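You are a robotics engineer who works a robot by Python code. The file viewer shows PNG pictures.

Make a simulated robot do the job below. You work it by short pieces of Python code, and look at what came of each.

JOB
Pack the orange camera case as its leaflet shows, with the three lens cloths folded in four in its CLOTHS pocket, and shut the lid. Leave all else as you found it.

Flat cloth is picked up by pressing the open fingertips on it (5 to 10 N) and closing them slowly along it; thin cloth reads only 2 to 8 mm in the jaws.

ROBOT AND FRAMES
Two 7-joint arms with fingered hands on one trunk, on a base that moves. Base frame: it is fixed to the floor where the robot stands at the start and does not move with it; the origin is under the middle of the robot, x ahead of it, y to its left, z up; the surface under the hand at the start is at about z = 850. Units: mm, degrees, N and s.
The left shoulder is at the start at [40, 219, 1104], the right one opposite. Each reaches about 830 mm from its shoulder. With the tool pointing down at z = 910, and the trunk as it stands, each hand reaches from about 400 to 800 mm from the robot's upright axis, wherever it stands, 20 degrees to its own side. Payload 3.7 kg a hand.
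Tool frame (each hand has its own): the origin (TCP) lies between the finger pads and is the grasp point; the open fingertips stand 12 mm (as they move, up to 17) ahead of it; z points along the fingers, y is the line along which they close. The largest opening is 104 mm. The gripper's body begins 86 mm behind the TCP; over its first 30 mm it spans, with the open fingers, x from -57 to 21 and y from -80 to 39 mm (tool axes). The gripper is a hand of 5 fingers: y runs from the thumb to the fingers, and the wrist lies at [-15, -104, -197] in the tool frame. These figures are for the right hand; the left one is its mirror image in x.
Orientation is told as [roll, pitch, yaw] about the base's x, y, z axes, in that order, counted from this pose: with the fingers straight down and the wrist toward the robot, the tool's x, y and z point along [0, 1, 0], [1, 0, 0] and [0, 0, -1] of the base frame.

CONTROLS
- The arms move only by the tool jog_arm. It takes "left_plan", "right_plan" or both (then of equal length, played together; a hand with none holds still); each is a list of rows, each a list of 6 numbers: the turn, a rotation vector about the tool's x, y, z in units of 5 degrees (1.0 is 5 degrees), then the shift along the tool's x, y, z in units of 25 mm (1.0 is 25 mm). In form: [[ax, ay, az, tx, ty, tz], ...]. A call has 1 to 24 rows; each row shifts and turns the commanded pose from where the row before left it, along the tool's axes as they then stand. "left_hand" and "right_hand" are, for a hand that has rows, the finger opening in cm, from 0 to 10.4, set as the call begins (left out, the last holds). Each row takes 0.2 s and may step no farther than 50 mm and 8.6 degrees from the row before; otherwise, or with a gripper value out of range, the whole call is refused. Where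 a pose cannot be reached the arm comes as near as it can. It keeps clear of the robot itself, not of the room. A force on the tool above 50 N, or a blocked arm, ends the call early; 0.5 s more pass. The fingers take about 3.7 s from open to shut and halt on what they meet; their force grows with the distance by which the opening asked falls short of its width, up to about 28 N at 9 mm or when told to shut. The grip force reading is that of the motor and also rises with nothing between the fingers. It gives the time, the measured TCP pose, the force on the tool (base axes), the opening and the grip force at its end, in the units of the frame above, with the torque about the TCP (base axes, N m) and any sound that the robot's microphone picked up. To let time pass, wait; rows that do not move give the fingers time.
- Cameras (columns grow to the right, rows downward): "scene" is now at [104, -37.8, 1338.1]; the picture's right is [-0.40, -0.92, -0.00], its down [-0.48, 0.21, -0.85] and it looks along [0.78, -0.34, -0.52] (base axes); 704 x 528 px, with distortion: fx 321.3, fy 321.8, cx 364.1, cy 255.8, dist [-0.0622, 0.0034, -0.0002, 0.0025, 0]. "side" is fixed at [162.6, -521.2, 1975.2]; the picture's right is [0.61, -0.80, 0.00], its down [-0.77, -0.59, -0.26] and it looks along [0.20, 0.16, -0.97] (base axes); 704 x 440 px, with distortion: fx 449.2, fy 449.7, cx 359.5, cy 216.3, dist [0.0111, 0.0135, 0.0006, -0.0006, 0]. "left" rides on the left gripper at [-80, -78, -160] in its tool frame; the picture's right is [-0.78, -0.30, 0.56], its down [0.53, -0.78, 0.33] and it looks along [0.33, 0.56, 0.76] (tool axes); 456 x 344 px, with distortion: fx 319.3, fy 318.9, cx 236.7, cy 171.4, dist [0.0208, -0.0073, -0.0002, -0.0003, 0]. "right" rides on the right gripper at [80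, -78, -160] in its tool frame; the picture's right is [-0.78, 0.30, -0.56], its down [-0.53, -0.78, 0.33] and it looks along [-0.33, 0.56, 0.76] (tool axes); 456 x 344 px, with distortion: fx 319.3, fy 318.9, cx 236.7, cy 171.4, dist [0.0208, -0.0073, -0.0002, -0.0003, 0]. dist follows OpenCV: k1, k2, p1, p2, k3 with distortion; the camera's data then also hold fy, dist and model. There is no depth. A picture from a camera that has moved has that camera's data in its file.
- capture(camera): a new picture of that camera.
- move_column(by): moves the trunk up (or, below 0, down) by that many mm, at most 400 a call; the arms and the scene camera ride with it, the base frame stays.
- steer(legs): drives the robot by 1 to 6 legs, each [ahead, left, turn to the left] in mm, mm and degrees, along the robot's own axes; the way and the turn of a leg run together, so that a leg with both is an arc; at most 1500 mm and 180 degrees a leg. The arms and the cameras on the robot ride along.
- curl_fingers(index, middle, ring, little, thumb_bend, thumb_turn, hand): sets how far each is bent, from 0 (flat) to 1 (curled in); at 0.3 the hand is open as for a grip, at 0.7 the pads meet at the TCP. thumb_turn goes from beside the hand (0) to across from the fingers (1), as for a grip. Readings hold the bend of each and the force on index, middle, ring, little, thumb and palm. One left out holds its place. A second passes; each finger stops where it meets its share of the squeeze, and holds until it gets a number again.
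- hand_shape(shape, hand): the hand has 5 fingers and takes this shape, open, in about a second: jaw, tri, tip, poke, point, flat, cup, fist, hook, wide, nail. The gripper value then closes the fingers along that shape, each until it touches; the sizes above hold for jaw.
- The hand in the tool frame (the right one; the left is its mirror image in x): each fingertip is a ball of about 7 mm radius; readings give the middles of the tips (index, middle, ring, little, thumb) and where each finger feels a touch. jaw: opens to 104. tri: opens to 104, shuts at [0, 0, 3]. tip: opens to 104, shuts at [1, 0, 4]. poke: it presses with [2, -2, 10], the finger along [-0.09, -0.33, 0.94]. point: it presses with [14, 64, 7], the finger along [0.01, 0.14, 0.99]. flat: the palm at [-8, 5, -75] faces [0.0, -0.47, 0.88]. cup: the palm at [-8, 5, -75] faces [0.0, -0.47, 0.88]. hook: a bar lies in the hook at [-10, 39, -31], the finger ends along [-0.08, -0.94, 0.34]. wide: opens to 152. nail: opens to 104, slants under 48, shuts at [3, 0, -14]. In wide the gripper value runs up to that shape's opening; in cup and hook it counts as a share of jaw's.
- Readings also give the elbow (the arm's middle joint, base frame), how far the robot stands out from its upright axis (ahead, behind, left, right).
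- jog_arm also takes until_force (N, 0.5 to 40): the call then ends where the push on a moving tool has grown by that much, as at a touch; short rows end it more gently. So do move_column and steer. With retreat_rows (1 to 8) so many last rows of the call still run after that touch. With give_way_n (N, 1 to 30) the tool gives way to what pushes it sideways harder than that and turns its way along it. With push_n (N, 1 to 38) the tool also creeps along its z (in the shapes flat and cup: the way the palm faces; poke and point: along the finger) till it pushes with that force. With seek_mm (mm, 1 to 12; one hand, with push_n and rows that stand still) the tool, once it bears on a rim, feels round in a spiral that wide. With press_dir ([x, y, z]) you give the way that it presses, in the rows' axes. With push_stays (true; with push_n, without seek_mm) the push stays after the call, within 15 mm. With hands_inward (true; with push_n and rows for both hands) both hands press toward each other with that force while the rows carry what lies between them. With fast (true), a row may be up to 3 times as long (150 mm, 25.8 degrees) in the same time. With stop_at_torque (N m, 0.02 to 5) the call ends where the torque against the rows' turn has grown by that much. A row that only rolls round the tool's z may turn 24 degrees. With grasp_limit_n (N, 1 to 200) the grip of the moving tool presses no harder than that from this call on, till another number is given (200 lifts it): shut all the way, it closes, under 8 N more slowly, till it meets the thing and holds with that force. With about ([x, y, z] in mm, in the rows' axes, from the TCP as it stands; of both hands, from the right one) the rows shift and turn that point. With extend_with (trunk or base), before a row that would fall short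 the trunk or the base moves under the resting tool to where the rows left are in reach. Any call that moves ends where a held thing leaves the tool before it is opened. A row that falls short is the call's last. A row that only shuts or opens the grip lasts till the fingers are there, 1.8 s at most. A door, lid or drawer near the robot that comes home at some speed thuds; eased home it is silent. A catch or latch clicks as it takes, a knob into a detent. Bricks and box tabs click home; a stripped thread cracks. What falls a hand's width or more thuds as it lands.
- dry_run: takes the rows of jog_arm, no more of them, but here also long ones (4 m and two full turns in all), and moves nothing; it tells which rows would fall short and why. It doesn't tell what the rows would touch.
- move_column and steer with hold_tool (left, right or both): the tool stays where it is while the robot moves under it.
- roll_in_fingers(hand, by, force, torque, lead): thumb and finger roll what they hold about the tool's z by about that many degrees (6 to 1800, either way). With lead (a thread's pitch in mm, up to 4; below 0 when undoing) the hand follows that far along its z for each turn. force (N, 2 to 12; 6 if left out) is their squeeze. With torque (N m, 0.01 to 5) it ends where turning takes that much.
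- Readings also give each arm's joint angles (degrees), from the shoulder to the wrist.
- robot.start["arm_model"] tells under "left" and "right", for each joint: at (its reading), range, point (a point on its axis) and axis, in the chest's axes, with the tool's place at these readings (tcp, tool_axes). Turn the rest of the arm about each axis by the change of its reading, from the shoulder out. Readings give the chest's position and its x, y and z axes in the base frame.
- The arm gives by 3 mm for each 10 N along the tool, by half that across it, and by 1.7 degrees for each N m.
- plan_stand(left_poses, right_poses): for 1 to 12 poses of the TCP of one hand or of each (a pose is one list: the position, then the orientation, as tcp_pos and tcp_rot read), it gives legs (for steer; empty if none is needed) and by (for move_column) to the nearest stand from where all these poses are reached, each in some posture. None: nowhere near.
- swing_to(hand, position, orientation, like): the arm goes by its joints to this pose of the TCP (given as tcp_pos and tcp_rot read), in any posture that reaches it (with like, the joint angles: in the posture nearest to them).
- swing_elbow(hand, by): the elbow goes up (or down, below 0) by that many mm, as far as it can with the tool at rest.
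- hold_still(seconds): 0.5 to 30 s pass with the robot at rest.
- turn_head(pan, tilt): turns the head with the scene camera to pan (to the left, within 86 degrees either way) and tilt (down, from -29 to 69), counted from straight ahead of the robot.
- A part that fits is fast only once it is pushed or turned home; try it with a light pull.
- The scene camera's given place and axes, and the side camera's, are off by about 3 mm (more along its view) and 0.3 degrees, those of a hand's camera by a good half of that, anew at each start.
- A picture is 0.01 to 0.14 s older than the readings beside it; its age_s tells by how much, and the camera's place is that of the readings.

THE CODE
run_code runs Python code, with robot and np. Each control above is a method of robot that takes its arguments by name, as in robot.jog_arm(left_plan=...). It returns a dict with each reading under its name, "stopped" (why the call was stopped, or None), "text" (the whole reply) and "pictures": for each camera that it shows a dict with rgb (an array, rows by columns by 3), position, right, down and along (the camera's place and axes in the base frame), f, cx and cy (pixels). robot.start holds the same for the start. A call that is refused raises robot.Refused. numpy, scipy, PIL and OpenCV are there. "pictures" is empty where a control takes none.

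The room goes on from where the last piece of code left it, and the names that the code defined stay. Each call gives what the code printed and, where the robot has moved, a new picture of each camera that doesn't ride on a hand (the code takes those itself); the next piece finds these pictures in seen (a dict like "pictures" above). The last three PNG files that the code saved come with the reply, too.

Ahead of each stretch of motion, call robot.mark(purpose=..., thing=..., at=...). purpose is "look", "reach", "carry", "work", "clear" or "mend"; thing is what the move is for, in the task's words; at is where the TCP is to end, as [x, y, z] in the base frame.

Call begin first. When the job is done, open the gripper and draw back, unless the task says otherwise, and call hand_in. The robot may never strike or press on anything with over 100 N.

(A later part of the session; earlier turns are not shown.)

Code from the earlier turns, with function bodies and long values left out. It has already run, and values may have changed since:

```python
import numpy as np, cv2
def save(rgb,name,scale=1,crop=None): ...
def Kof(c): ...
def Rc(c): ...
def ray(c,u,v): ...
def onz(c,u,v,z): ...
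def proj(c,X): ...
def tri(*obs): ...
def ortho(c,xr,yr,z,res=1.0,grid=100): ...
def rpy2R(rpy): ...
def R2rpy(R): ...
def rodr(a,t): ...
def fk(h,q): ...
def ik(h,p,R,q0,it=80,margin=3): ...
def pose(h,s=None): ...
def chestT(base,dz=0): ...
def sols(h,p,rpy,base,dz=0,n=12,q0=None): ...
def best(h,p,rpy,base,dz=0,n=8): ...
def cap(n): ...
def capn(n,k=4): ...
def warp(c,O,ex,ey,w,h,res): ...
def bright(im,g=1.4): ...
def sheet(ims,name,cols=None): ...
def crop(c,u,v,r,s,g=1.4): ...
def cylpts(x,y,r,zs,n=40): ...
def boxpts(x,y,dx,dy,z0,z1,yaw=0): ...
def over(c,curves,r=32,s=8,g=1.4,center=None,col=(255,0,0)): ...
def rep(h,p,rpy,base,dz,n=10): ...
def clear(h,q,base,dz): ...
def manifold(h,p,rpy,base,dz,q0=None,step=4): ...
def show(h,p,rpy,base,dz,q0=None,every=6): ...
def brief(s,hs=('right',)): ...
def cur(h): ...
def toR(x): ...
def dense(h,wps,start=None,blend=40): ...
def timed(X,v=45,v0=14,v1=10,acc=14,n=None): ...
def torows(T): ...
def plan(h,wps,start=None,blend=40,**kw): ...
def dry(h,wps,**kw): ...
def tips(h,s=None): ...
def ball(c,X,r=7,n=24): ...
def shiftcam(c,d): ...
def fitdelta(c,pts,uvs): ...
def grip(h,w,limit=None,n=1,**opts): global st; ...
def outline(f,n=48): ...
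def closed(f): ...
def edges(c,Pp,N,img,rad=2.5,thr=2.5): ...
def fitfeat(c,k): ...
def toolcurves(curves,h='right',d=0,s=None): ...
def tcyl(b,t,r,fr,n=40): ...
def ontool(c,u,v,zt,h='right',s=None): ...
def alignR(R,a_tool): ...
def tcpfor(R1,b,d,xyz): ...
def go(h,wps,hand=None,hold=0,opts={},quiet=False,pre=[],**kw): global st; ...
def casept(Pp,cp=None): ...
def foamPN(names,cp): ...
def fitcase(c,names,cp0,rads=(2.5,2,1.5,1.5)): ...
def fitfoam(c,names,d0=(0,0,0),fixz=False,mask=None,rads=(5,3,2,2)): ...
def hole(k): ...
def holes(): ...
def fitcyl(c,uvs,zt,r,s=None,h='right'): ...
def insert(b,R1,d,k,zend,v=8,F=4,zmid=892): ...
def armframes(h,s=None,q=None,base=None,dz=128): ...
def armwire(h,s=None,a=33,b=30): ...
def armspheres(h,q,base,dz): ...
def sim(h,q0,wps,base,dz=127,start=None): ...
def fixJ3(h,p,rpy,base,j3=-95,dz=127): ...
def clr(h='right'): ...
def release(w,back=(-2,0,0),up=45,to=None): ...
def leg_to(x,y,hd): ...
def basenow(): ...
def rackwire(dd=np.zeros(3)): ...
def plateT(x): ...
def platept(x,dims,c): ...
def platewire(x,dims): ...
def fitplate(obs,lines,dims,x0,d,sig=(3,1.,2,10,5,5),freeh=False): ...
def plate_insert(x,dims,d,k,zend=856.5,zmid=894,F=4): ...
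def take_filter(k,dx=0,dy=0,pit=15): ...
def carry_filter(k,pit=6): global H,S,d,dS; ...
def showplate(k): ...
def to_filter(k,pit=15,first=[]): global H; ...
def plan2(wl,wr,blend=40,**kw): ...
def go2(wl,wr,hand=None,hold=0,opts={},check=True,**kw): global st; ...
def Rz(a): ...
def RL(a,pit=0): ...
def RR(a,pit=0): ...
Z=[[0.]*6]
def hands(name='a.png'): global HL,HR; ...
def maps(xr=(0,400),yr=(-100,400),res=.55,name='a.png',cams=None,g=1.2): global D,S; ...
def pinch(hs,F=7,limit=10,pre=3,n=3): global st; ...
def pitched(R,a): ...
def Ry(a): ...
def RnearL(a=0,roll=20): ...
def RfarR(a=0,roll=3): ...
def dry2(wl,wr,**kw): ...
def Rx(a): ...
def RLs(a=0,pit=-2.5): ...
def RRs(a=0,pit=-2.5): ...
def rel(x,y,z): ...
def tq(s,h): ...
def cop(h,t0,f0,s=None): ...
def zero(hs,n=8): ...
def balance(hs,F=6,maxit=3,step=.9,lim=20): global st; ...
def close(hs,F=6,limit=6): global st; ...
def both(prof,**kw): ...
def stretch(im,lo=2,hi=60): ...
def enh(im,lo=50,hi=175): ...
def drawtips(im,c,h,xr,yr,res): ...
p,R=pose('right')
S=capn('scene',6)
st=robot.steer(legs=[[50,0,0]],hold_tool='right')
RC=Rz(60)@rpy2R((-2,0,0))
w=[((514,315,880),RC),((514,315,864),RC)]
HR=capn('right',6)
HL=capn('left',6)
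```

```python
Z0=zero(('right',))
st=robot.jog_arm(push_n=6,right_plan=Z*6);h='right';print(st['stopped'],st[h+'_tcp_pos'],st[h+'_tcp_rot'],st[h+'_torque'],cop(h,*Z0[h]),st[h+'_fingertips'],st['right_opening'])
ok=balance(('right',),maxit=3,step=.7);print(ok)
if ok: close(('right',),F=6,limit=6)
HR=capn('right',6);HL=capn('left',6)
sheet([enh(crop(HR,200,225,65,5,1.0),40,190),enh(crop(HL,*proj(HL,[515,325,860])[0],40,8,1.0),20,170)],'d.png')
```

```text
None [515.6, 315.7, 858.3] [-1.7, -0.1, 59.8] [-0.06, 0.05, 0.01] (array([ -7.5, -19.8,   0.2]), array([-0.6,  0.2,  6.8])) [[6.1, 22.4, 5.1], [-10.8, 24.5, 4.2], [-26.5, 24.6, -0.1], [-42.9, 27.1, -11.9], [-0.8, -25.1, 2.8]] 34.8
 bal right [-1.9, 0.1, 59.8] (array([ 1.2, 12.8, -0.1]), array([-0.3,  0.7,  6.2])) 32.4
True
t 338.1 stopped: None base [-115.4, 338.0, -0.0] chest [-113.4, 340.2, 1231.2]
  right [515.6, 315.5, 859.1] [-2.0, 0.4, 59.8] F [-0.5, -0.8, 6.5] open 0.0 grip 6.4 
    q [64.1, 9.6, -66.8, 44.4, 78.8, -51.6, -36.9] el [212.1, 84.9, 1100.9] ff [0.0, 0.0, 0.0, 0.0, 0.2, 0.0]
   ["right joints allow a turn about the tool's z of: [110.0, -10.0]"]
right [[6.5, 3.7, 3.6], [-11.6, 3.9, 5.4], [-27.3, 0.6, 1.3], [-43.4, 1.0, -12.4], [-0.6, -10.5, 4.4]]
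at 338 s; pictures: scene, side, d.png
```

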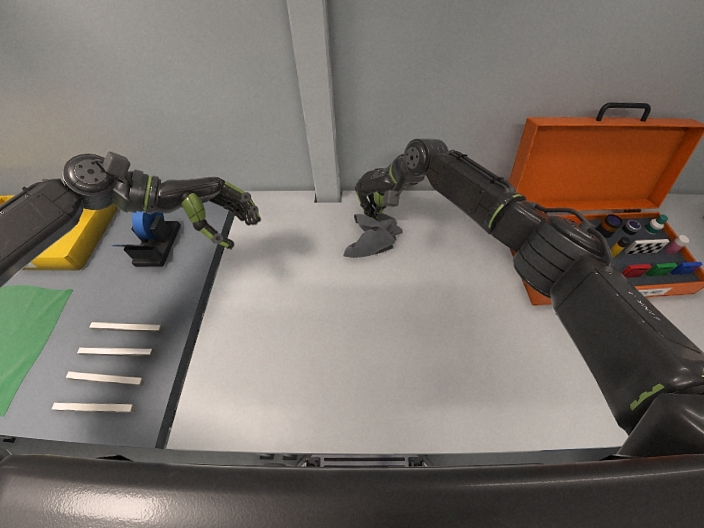

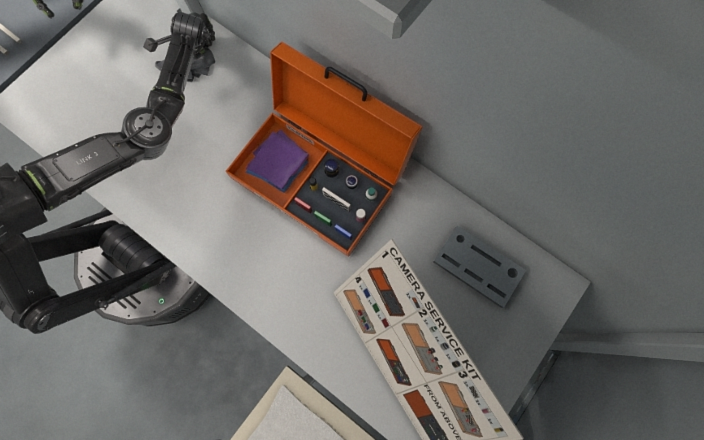

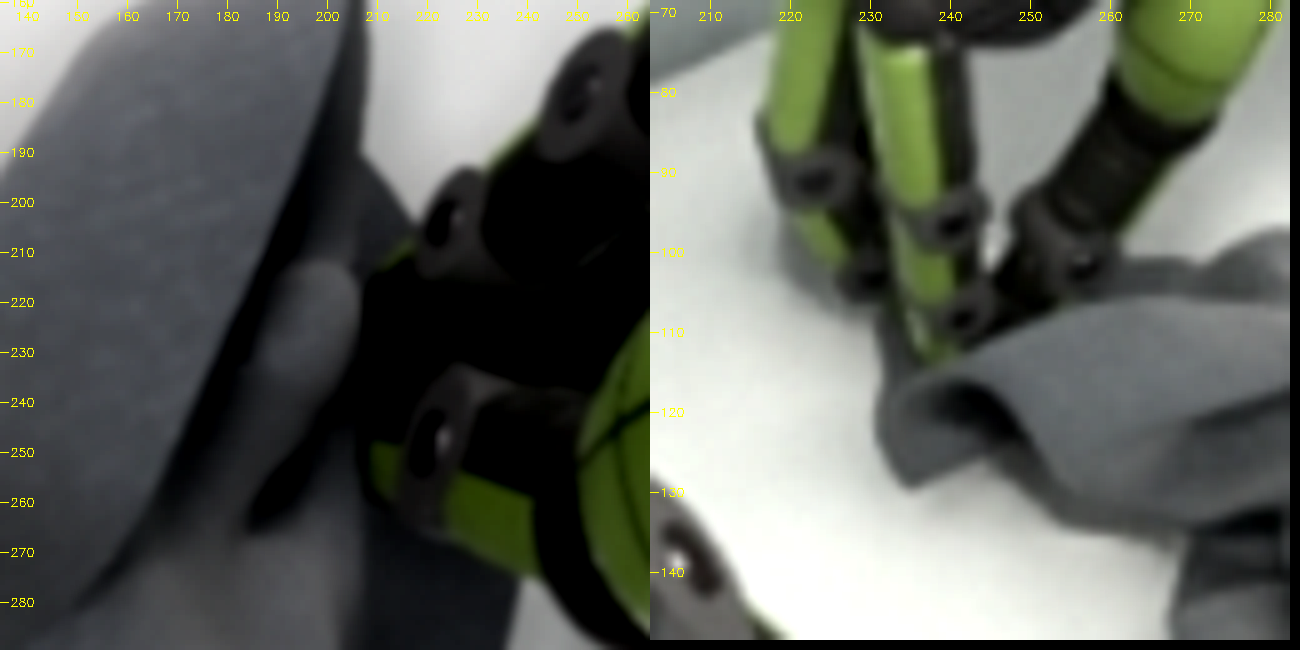

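```python
robot.mark(purpose='work',thing='grey lens cloth (spread)',at=[490,235,985])
p,R=pose('right')
go('right',[(p+[-2,-3,25],R),((505,285,945),rpy2R((0,0,45))),((490,235,985),rpy2R((0,0,25)))],v=16,v0=4,acc=4,blend=20)
print(st['right_fingertips'])
hands('a.png');S=capn('scene',6);D=capn('side',6)
sheet([enh(crop(S,385,220,60,7,1.0),30,200),enh(crop(D,180,70,60,7,1.0),30,200)],'b.png')
```

```text
t 341.8 stopped: None base [-115.4, 338.0, -0.0] chest [-112.6, 339.6, 1231.2]
  right [490.0, 234.0, 981.9] [-0.2, 0.4, 25.1] F [0.2, -0.2, 0.4] open 0.0 grip 5.8 
    q [69.5, 30.7, -67.2, 83.7, 56.0, -65.8, 24.8] el [190.9, -25.9, 1140.1] ff [0.0, 0.0, 0.0, 0.0, 0.0, 0.1]
   ["right joints allow a turn about the tool's z of: [120.0, -80.0]"]
   err [ 0.  -1.  -3.1] 16 rows
[[7.0, 4.0, 4.3], [-11.6, 3.9, 5.4], [-27.3, 0.6, 1.3], [-43.4, 1.0, -12.4], [0.8, -8.6, 4.3]]
at 342 s; pictures: scene, side, a.png, b.png
```

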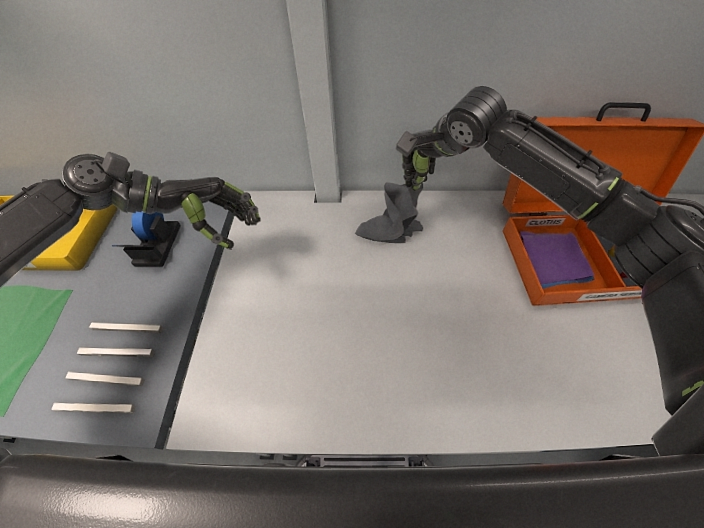

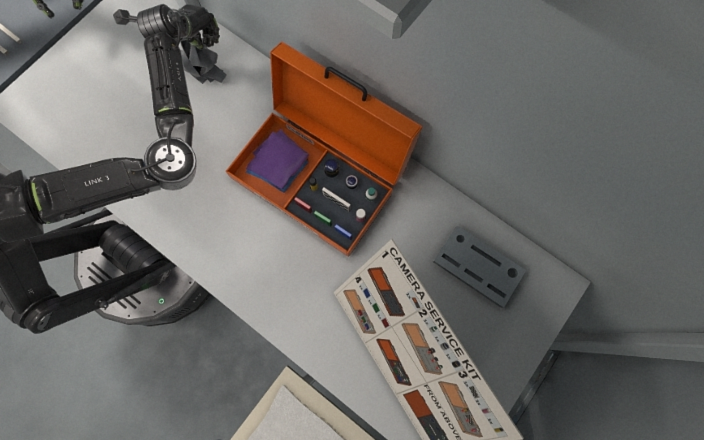

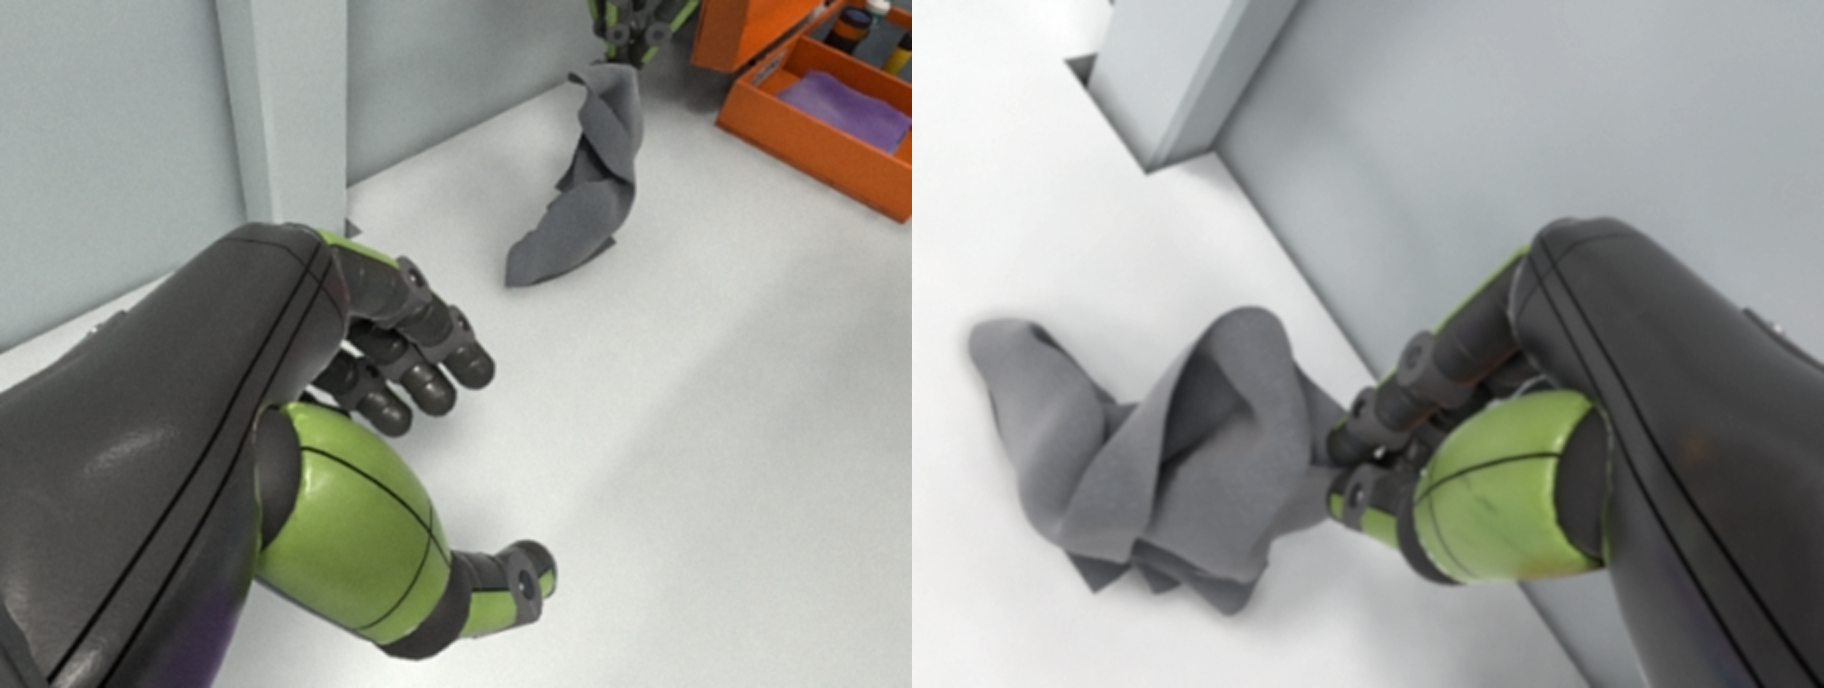

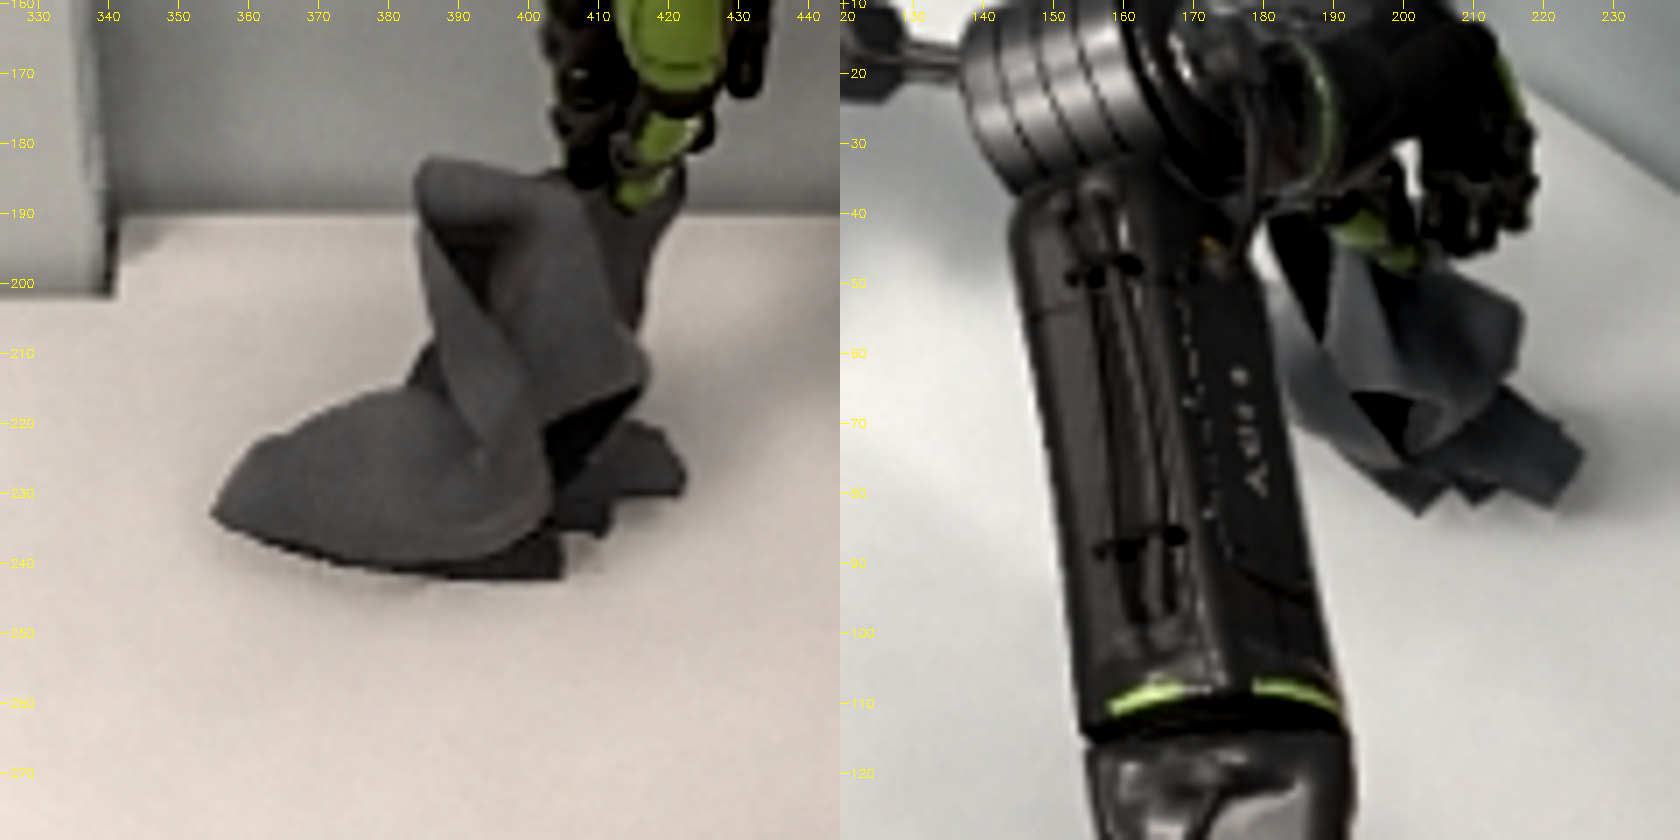

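```python
robot.mark(purpose='work',thing='grey lens cloth (let it hang out)',at=[410,265,1215])
w=[((460,255,1100),rpy2R((0,0,18))),((410,265,1215),rpy2R((0,0,10)))]
dry('right',w)
go('right',w,v=26)
print(st['right_fingertips'])
st=robot.hold_still(seconds=.6)
hands('a.png');S=capn('scene',6);D=capn('side',6)
sheet([enh(crop(S,400,170,90,5,1.0),30,200),enh(crop(D,150,60,90,5,1.0),30,200)],'b.png')
```

```text
8 rows: every row is in reach
right fingertips at the last pose, as now bent (base frame): [[413.0, 273.0, 1210.0], [416.0, 255.0, 1210.0], [415.0, 239.0, 1214.0], [418.0, 223.0, 1227.0], [401.0, 264.0, 1211.0]]
t 345.2 stopped: None base [-115.4, 338.0, -0.0] chest [-112.6, 340.0, 1231.5]
  right [409.1, 265.5, 1215.0] [0.0, 0.1, 10.0] F [0.5, -0.1, 0.3] open 0.0 grip 6.4 
    q [92.9, 25.5, -58.8, 96.4, 63.7, -101.2, 51.0] el [217.0, -1.1, 1257.9] ff [0.1, 0.0, 0.1, 0.0, 0.1, 0.0]
   ["right joints allow a turn about the tool's z of: [110.0, -120.0]"]
   err [-0.9  0.5 -0. ] 11 rows
[[7.0, 4.0, 4.3], [-11.6, 3.9, 5.4], [-27.3, 0.6, 1.3], [-43.4, 1.0, -12.4], [0.8, -8.6, 4.3]]
at 348 s; pictures: scene, side, a.png, b.png
```

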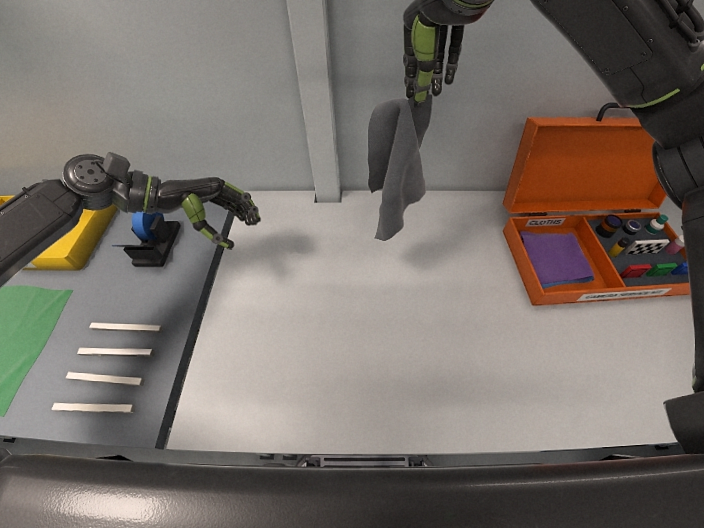

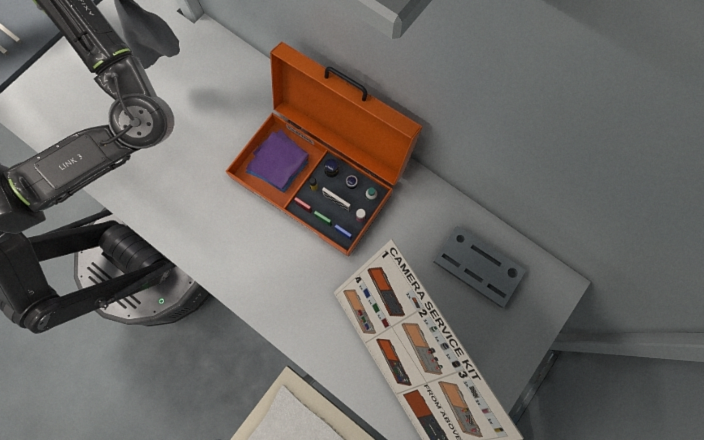

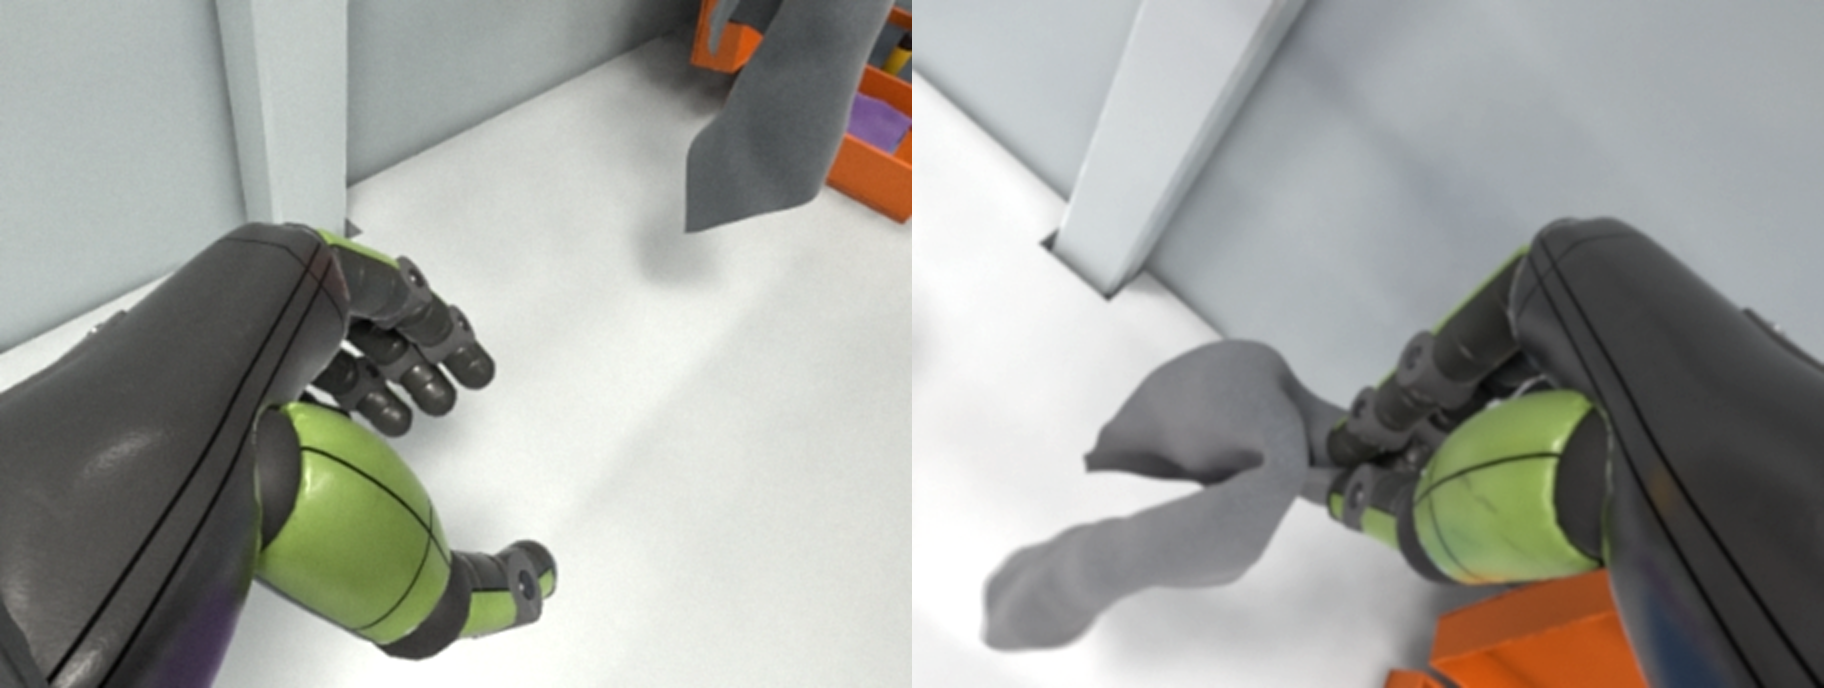

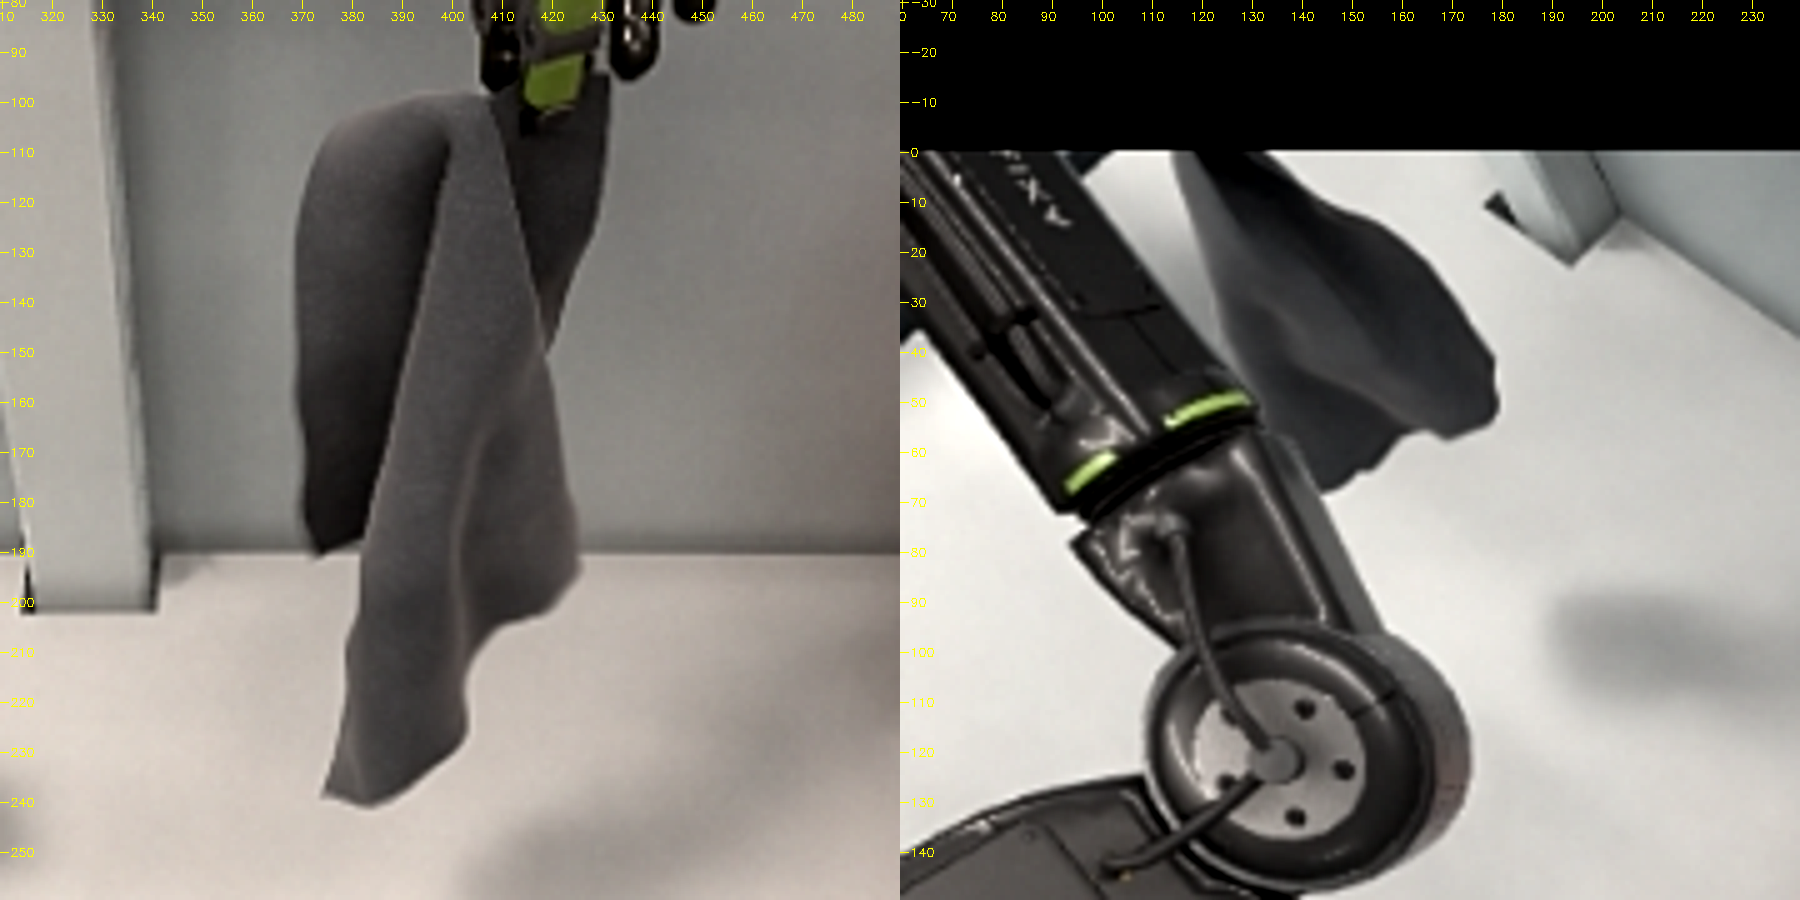

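```python
HR=capn('right',6);HL=capn('left',6);S=capn('scene',8)
p,R=pose('right')
for nm,o in (('C2',((S,372.5,191),(HR,87,235))),('C2b',((S,372.5,191),(HR,87,228))),('C2c',((S,372.5,191),(HL,358,27))),('C3',((S,374,239),(HL,342.5,116))),('C3r',((S,374,239),(HR,35,320)))):
    X,e=tri(*o);print(nm,X.round(1),e,np.linalg.norm(X-p).round())
sheet([enh(crop(HR,130,245,100,4,1.0),60,220),enh(crop(HL,385,50,66,6,1.0),30,200),enh(crop(S,385,160,50,8,1.0),20,130)],'e.png')
```

```text
C2 [ 401.7  322.8 1043.4] [2.4, 2.4] 181.0
C2b [ 408.3  324.8 1037.2] [0.1, 0.1] 187.0
C2c [ 405.7  325.  1040.3] [0.5, 0.5] 184.0
C3 [377.1 320.  941.7] [1.2, 1.2] 280.0
C3r [ 326.3  312.9 1004.3] [10.0, 10.0] 231.0
at 348 s; pictures: none, as the robot has not moved
```

View /workdir/runs/start0/e.png

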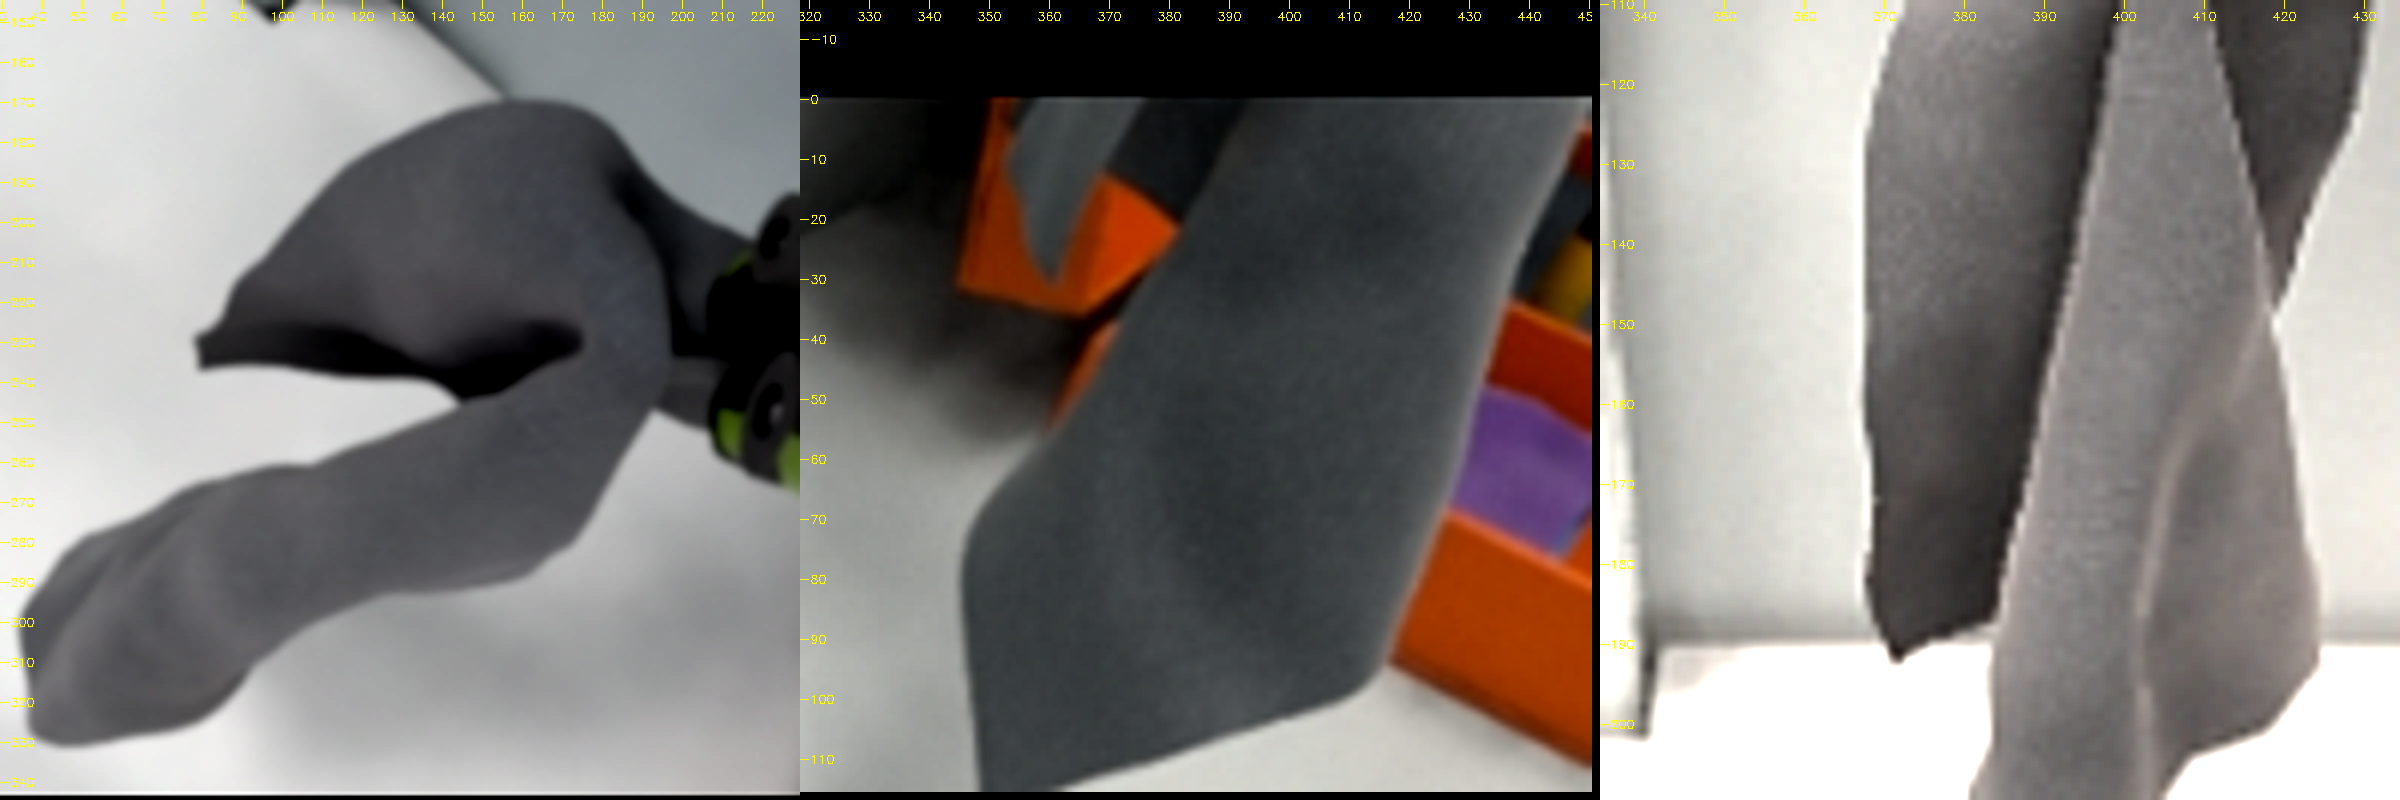

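```python
robot.mark(purpose='reach',thing='grey lens cloth (second corner)',at=[405,317,1064])
RG=rpy2R((-62,0,-5))
w=[((395,440,1085),RG),((404,385,1085),RG)]
dry('left',w+[((405,317,1064),RG)])
go('left',w,hand=4.0)
HR=capn('right',3);HL=capn('left',3);S=capn('scene',3)
sheet([enh(cv2.resize(HL['rgb'],None,fx=2,fy=2,interpolation=cv2.INTER_CUBIC),20,200),enh(crop(S,375,170,57,6,1.0),20,160)],'a.png')
sheet([enh(cv2.resize(HR['rgb'],None,fx=2,fy=2,interpolation=cv2.INTER_CUBIC),40,230)],'b.png')
```

```text
9 rows: every row is in reach
left fingertips at the last pose, as now bent (base frame): [[436.0, 308.0, 1068.0], [437.0, 316.0, 1053.0], [438.0, 327.0, 1040.0], [442.0, 344.0, 1032.0], [372.0, 317.0, 1063.0]]
t 350.1 stopped: None base [-115.4, 338.0, -0.0] chest [-112.4, 339.0, 1232.1]
  left [403.9, 385.2, 1085.5] [-61.8, -0.1, -5.1] F [0.2, -0.1, 0.3] open 41.2 grip 0.1 
    q [72.3, 52.5, -79.4, 107.2, 81.2, -21.7, 69.2] el [123.1, 797.9, 1173.0] ff [0.0, 0.1, 0.0, 0.0, 0.0, 0.1]
   ["left joints allow a turn about the tool's z of: [0.0, -170.0]"]
   err [-0.1  0.2  0.5] 7 rows
at 351 s; pictures: scene, side, a.png, b.png
```

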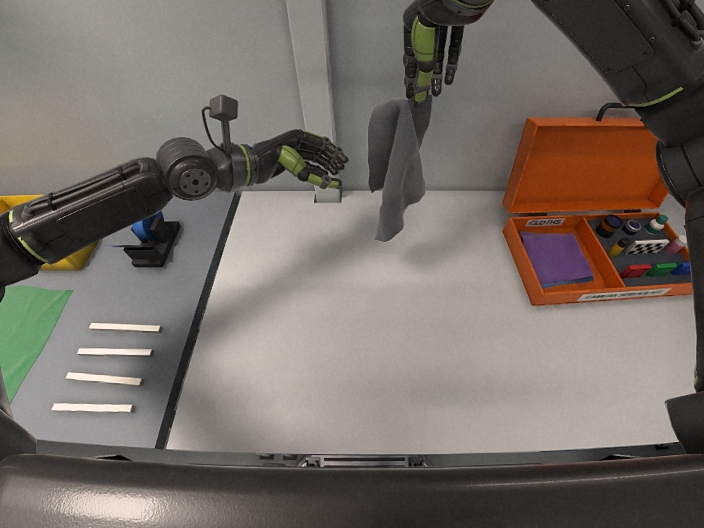

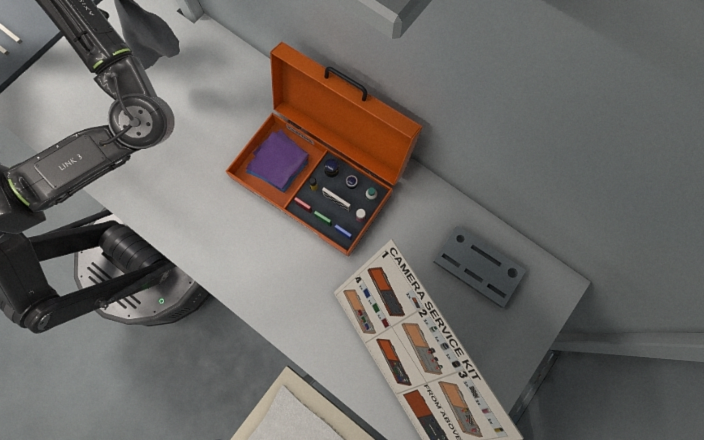

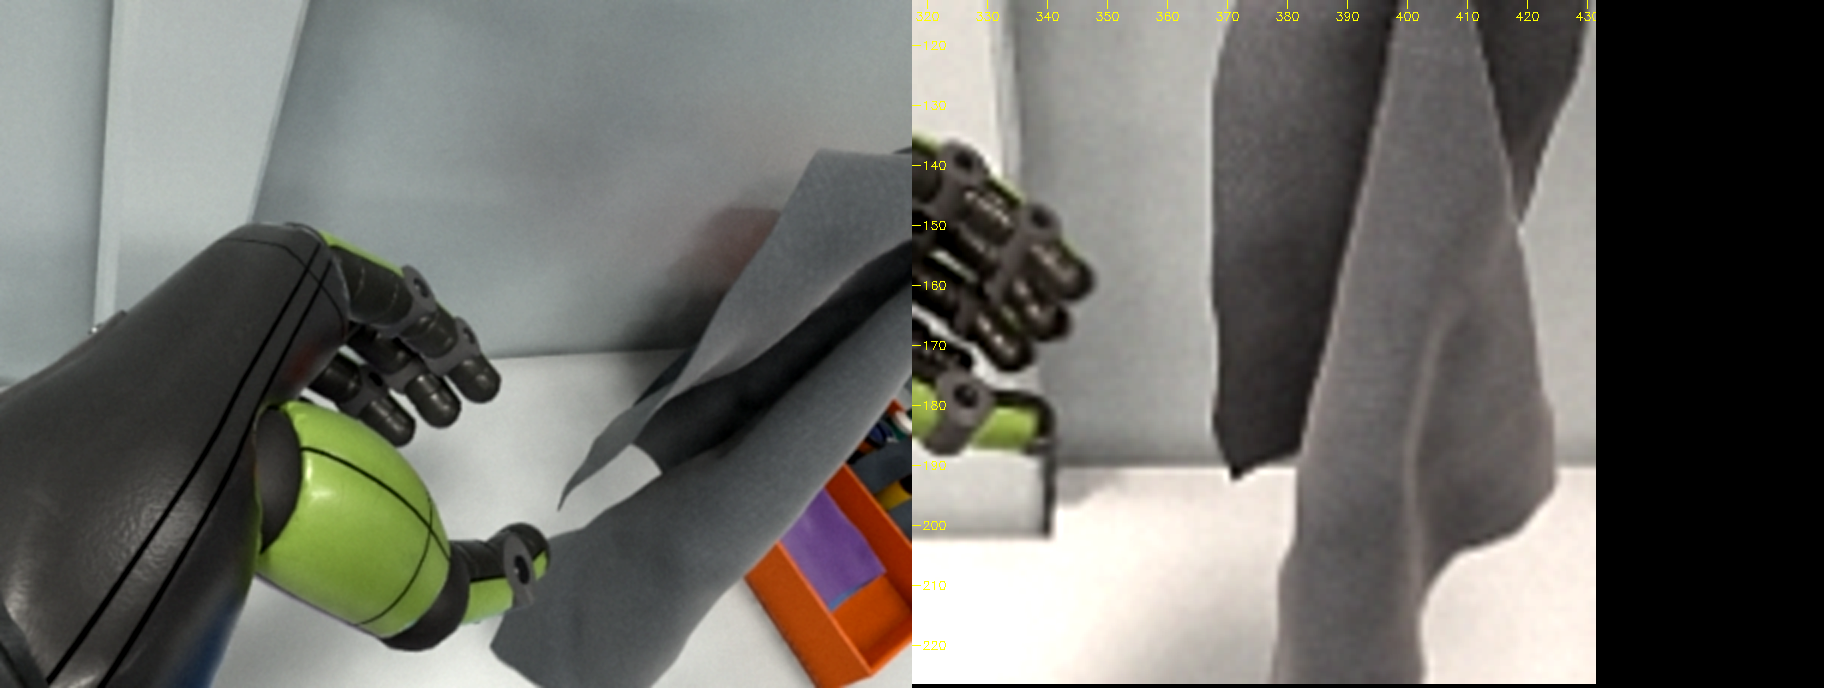

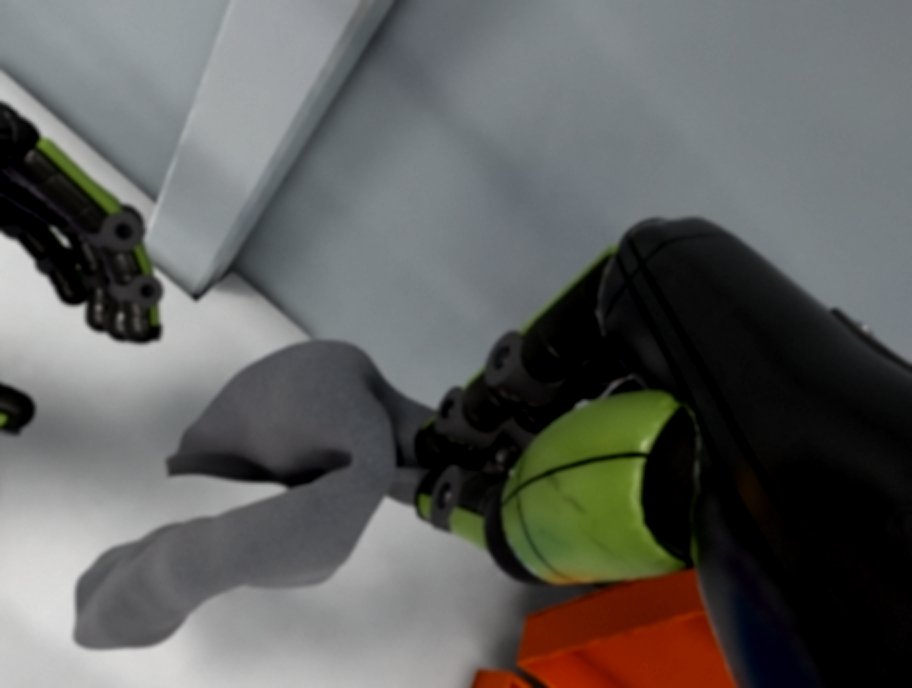

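```python
print(tri((S,371,192.5),(HL,279,255.5),(HR,84,237)),tri((S,371,192.5),(HL,279,255.5)),tri((HL,279,255.5),(HR,84,237)))
sil=np.array([[371,192.5],[368.3,185],[368,178],[368.3,168],[367.6,155],[367.5,130]])
def match(uv,curve):
    o,d=ray(HL,*uv);ts=np.arange(150,420,.5);P_=o+ts[:,None]*d/np.linalg.norm(d);q=proj(S,P_)
    cc=np.vstack([np.linspace(a,b,30) for a,b in zip(curve[:-1],curve[1:])])
    dd=np.linalg.norm(q[:,None]-cc[None],axis=2).min(1);i=dd.argmin();return P_[i].round(1),dd[i].round(1),q[i].round(1)
for uv in [(288,236),(298,219),(316,203),(343,180),(375,130)]: print('left edge',match(uv,sil))
bot=np.array([[371,192.5],[376,190.5],[382,188],[390,184]])
for uv in [(297,237),(316,223),(331,237)]: print('bottom edge',match(uv,bot))
fl=np.array([[379,210],[381.5,200],[382,188],[387,168],[392,140]])
for uv in [(300,258),(331,238),(360,226),(400,192)]: print('front flute',match(uv,fl))
sheet([enh(crop(HL,310,215,55,8,1.0),30,200)],'d.png')
```

```text
(array([ 401. ,  324.6, 1038.4]), [3.1, 1.8, 3.9]) (array([ 400.6,  327.5, 1040.3]), [1.0, 1.0]) (array([ 402.2,  320.8, 1031.2]), [0.6, 0.6])
left edge (array([ 404.8,  332.2, 1063.2]), np.float64(0.0), array([368.2, 181.4]))
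left edge (array([ 408.8,  332.4, 1080.4]), np.float64(0.1), array([368.2, 171.9]))
left edge (array([ 407.8,  332.8, 1102. ]), np.float64(0.1), array([368.1, 161.7]))
left edge (array([ 405.9,  333.9, 1129.5]), np.float64(0.0), array([367.6, 148.1]))
left edge (array([ 414.1,  333.7, 1163.5]), np.float64(4.7), array([367.9, 125.4]))
bottom edge (array([ 410. ,  305.7, 1044.7]), np.float64(0.1), array([383. , 187.5]))
bottom edge (array([ 413.5,  291.4, 1057.9]), np.float64(4.0), array([391.6, 180.4]))
bottom edge (array([ 395.7,  295.1, 1067.1]), np.float64(0.8), array([390.3, 183.2]))
front flute (array([ 394.2,  308.5, 1039.2]), np.float64(0.2), array([381.6, 196. ]))
front flute (array([ 391.7,  306.5, 1076. ]), np.float64(0.3), array([383.8, 180.8]))
front flute (array([ 386.6,  304.1, 1101.1]), np.float64(0.0), array([386.3, 170.7]))
front flute (array([ 389.2,  300.2, 1136.5]), np.float64(0.3), array([390.1, 150.9]))
at 351 s; pictures: d.png
```

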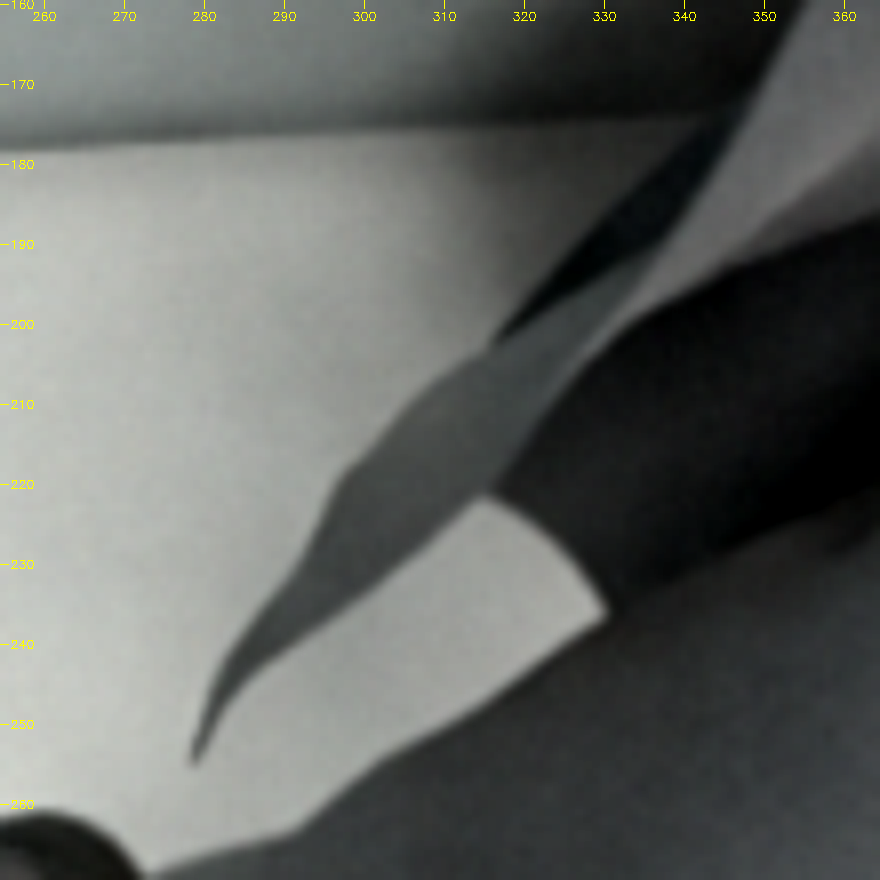

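```python
S=capn('scene',16);HL=capn('left',10);HR=capn('right',10)
sheet([enh(crop(S,380,165,35,12,1.0),20,95),enh(crop(HL,335,185,70,6,1.0),20,130),enh(crop(HR,125,215,52,8,1.0),40,160)],'e.png')
```

```text
at 351 s; pictures: none, as the robot has not moved
```

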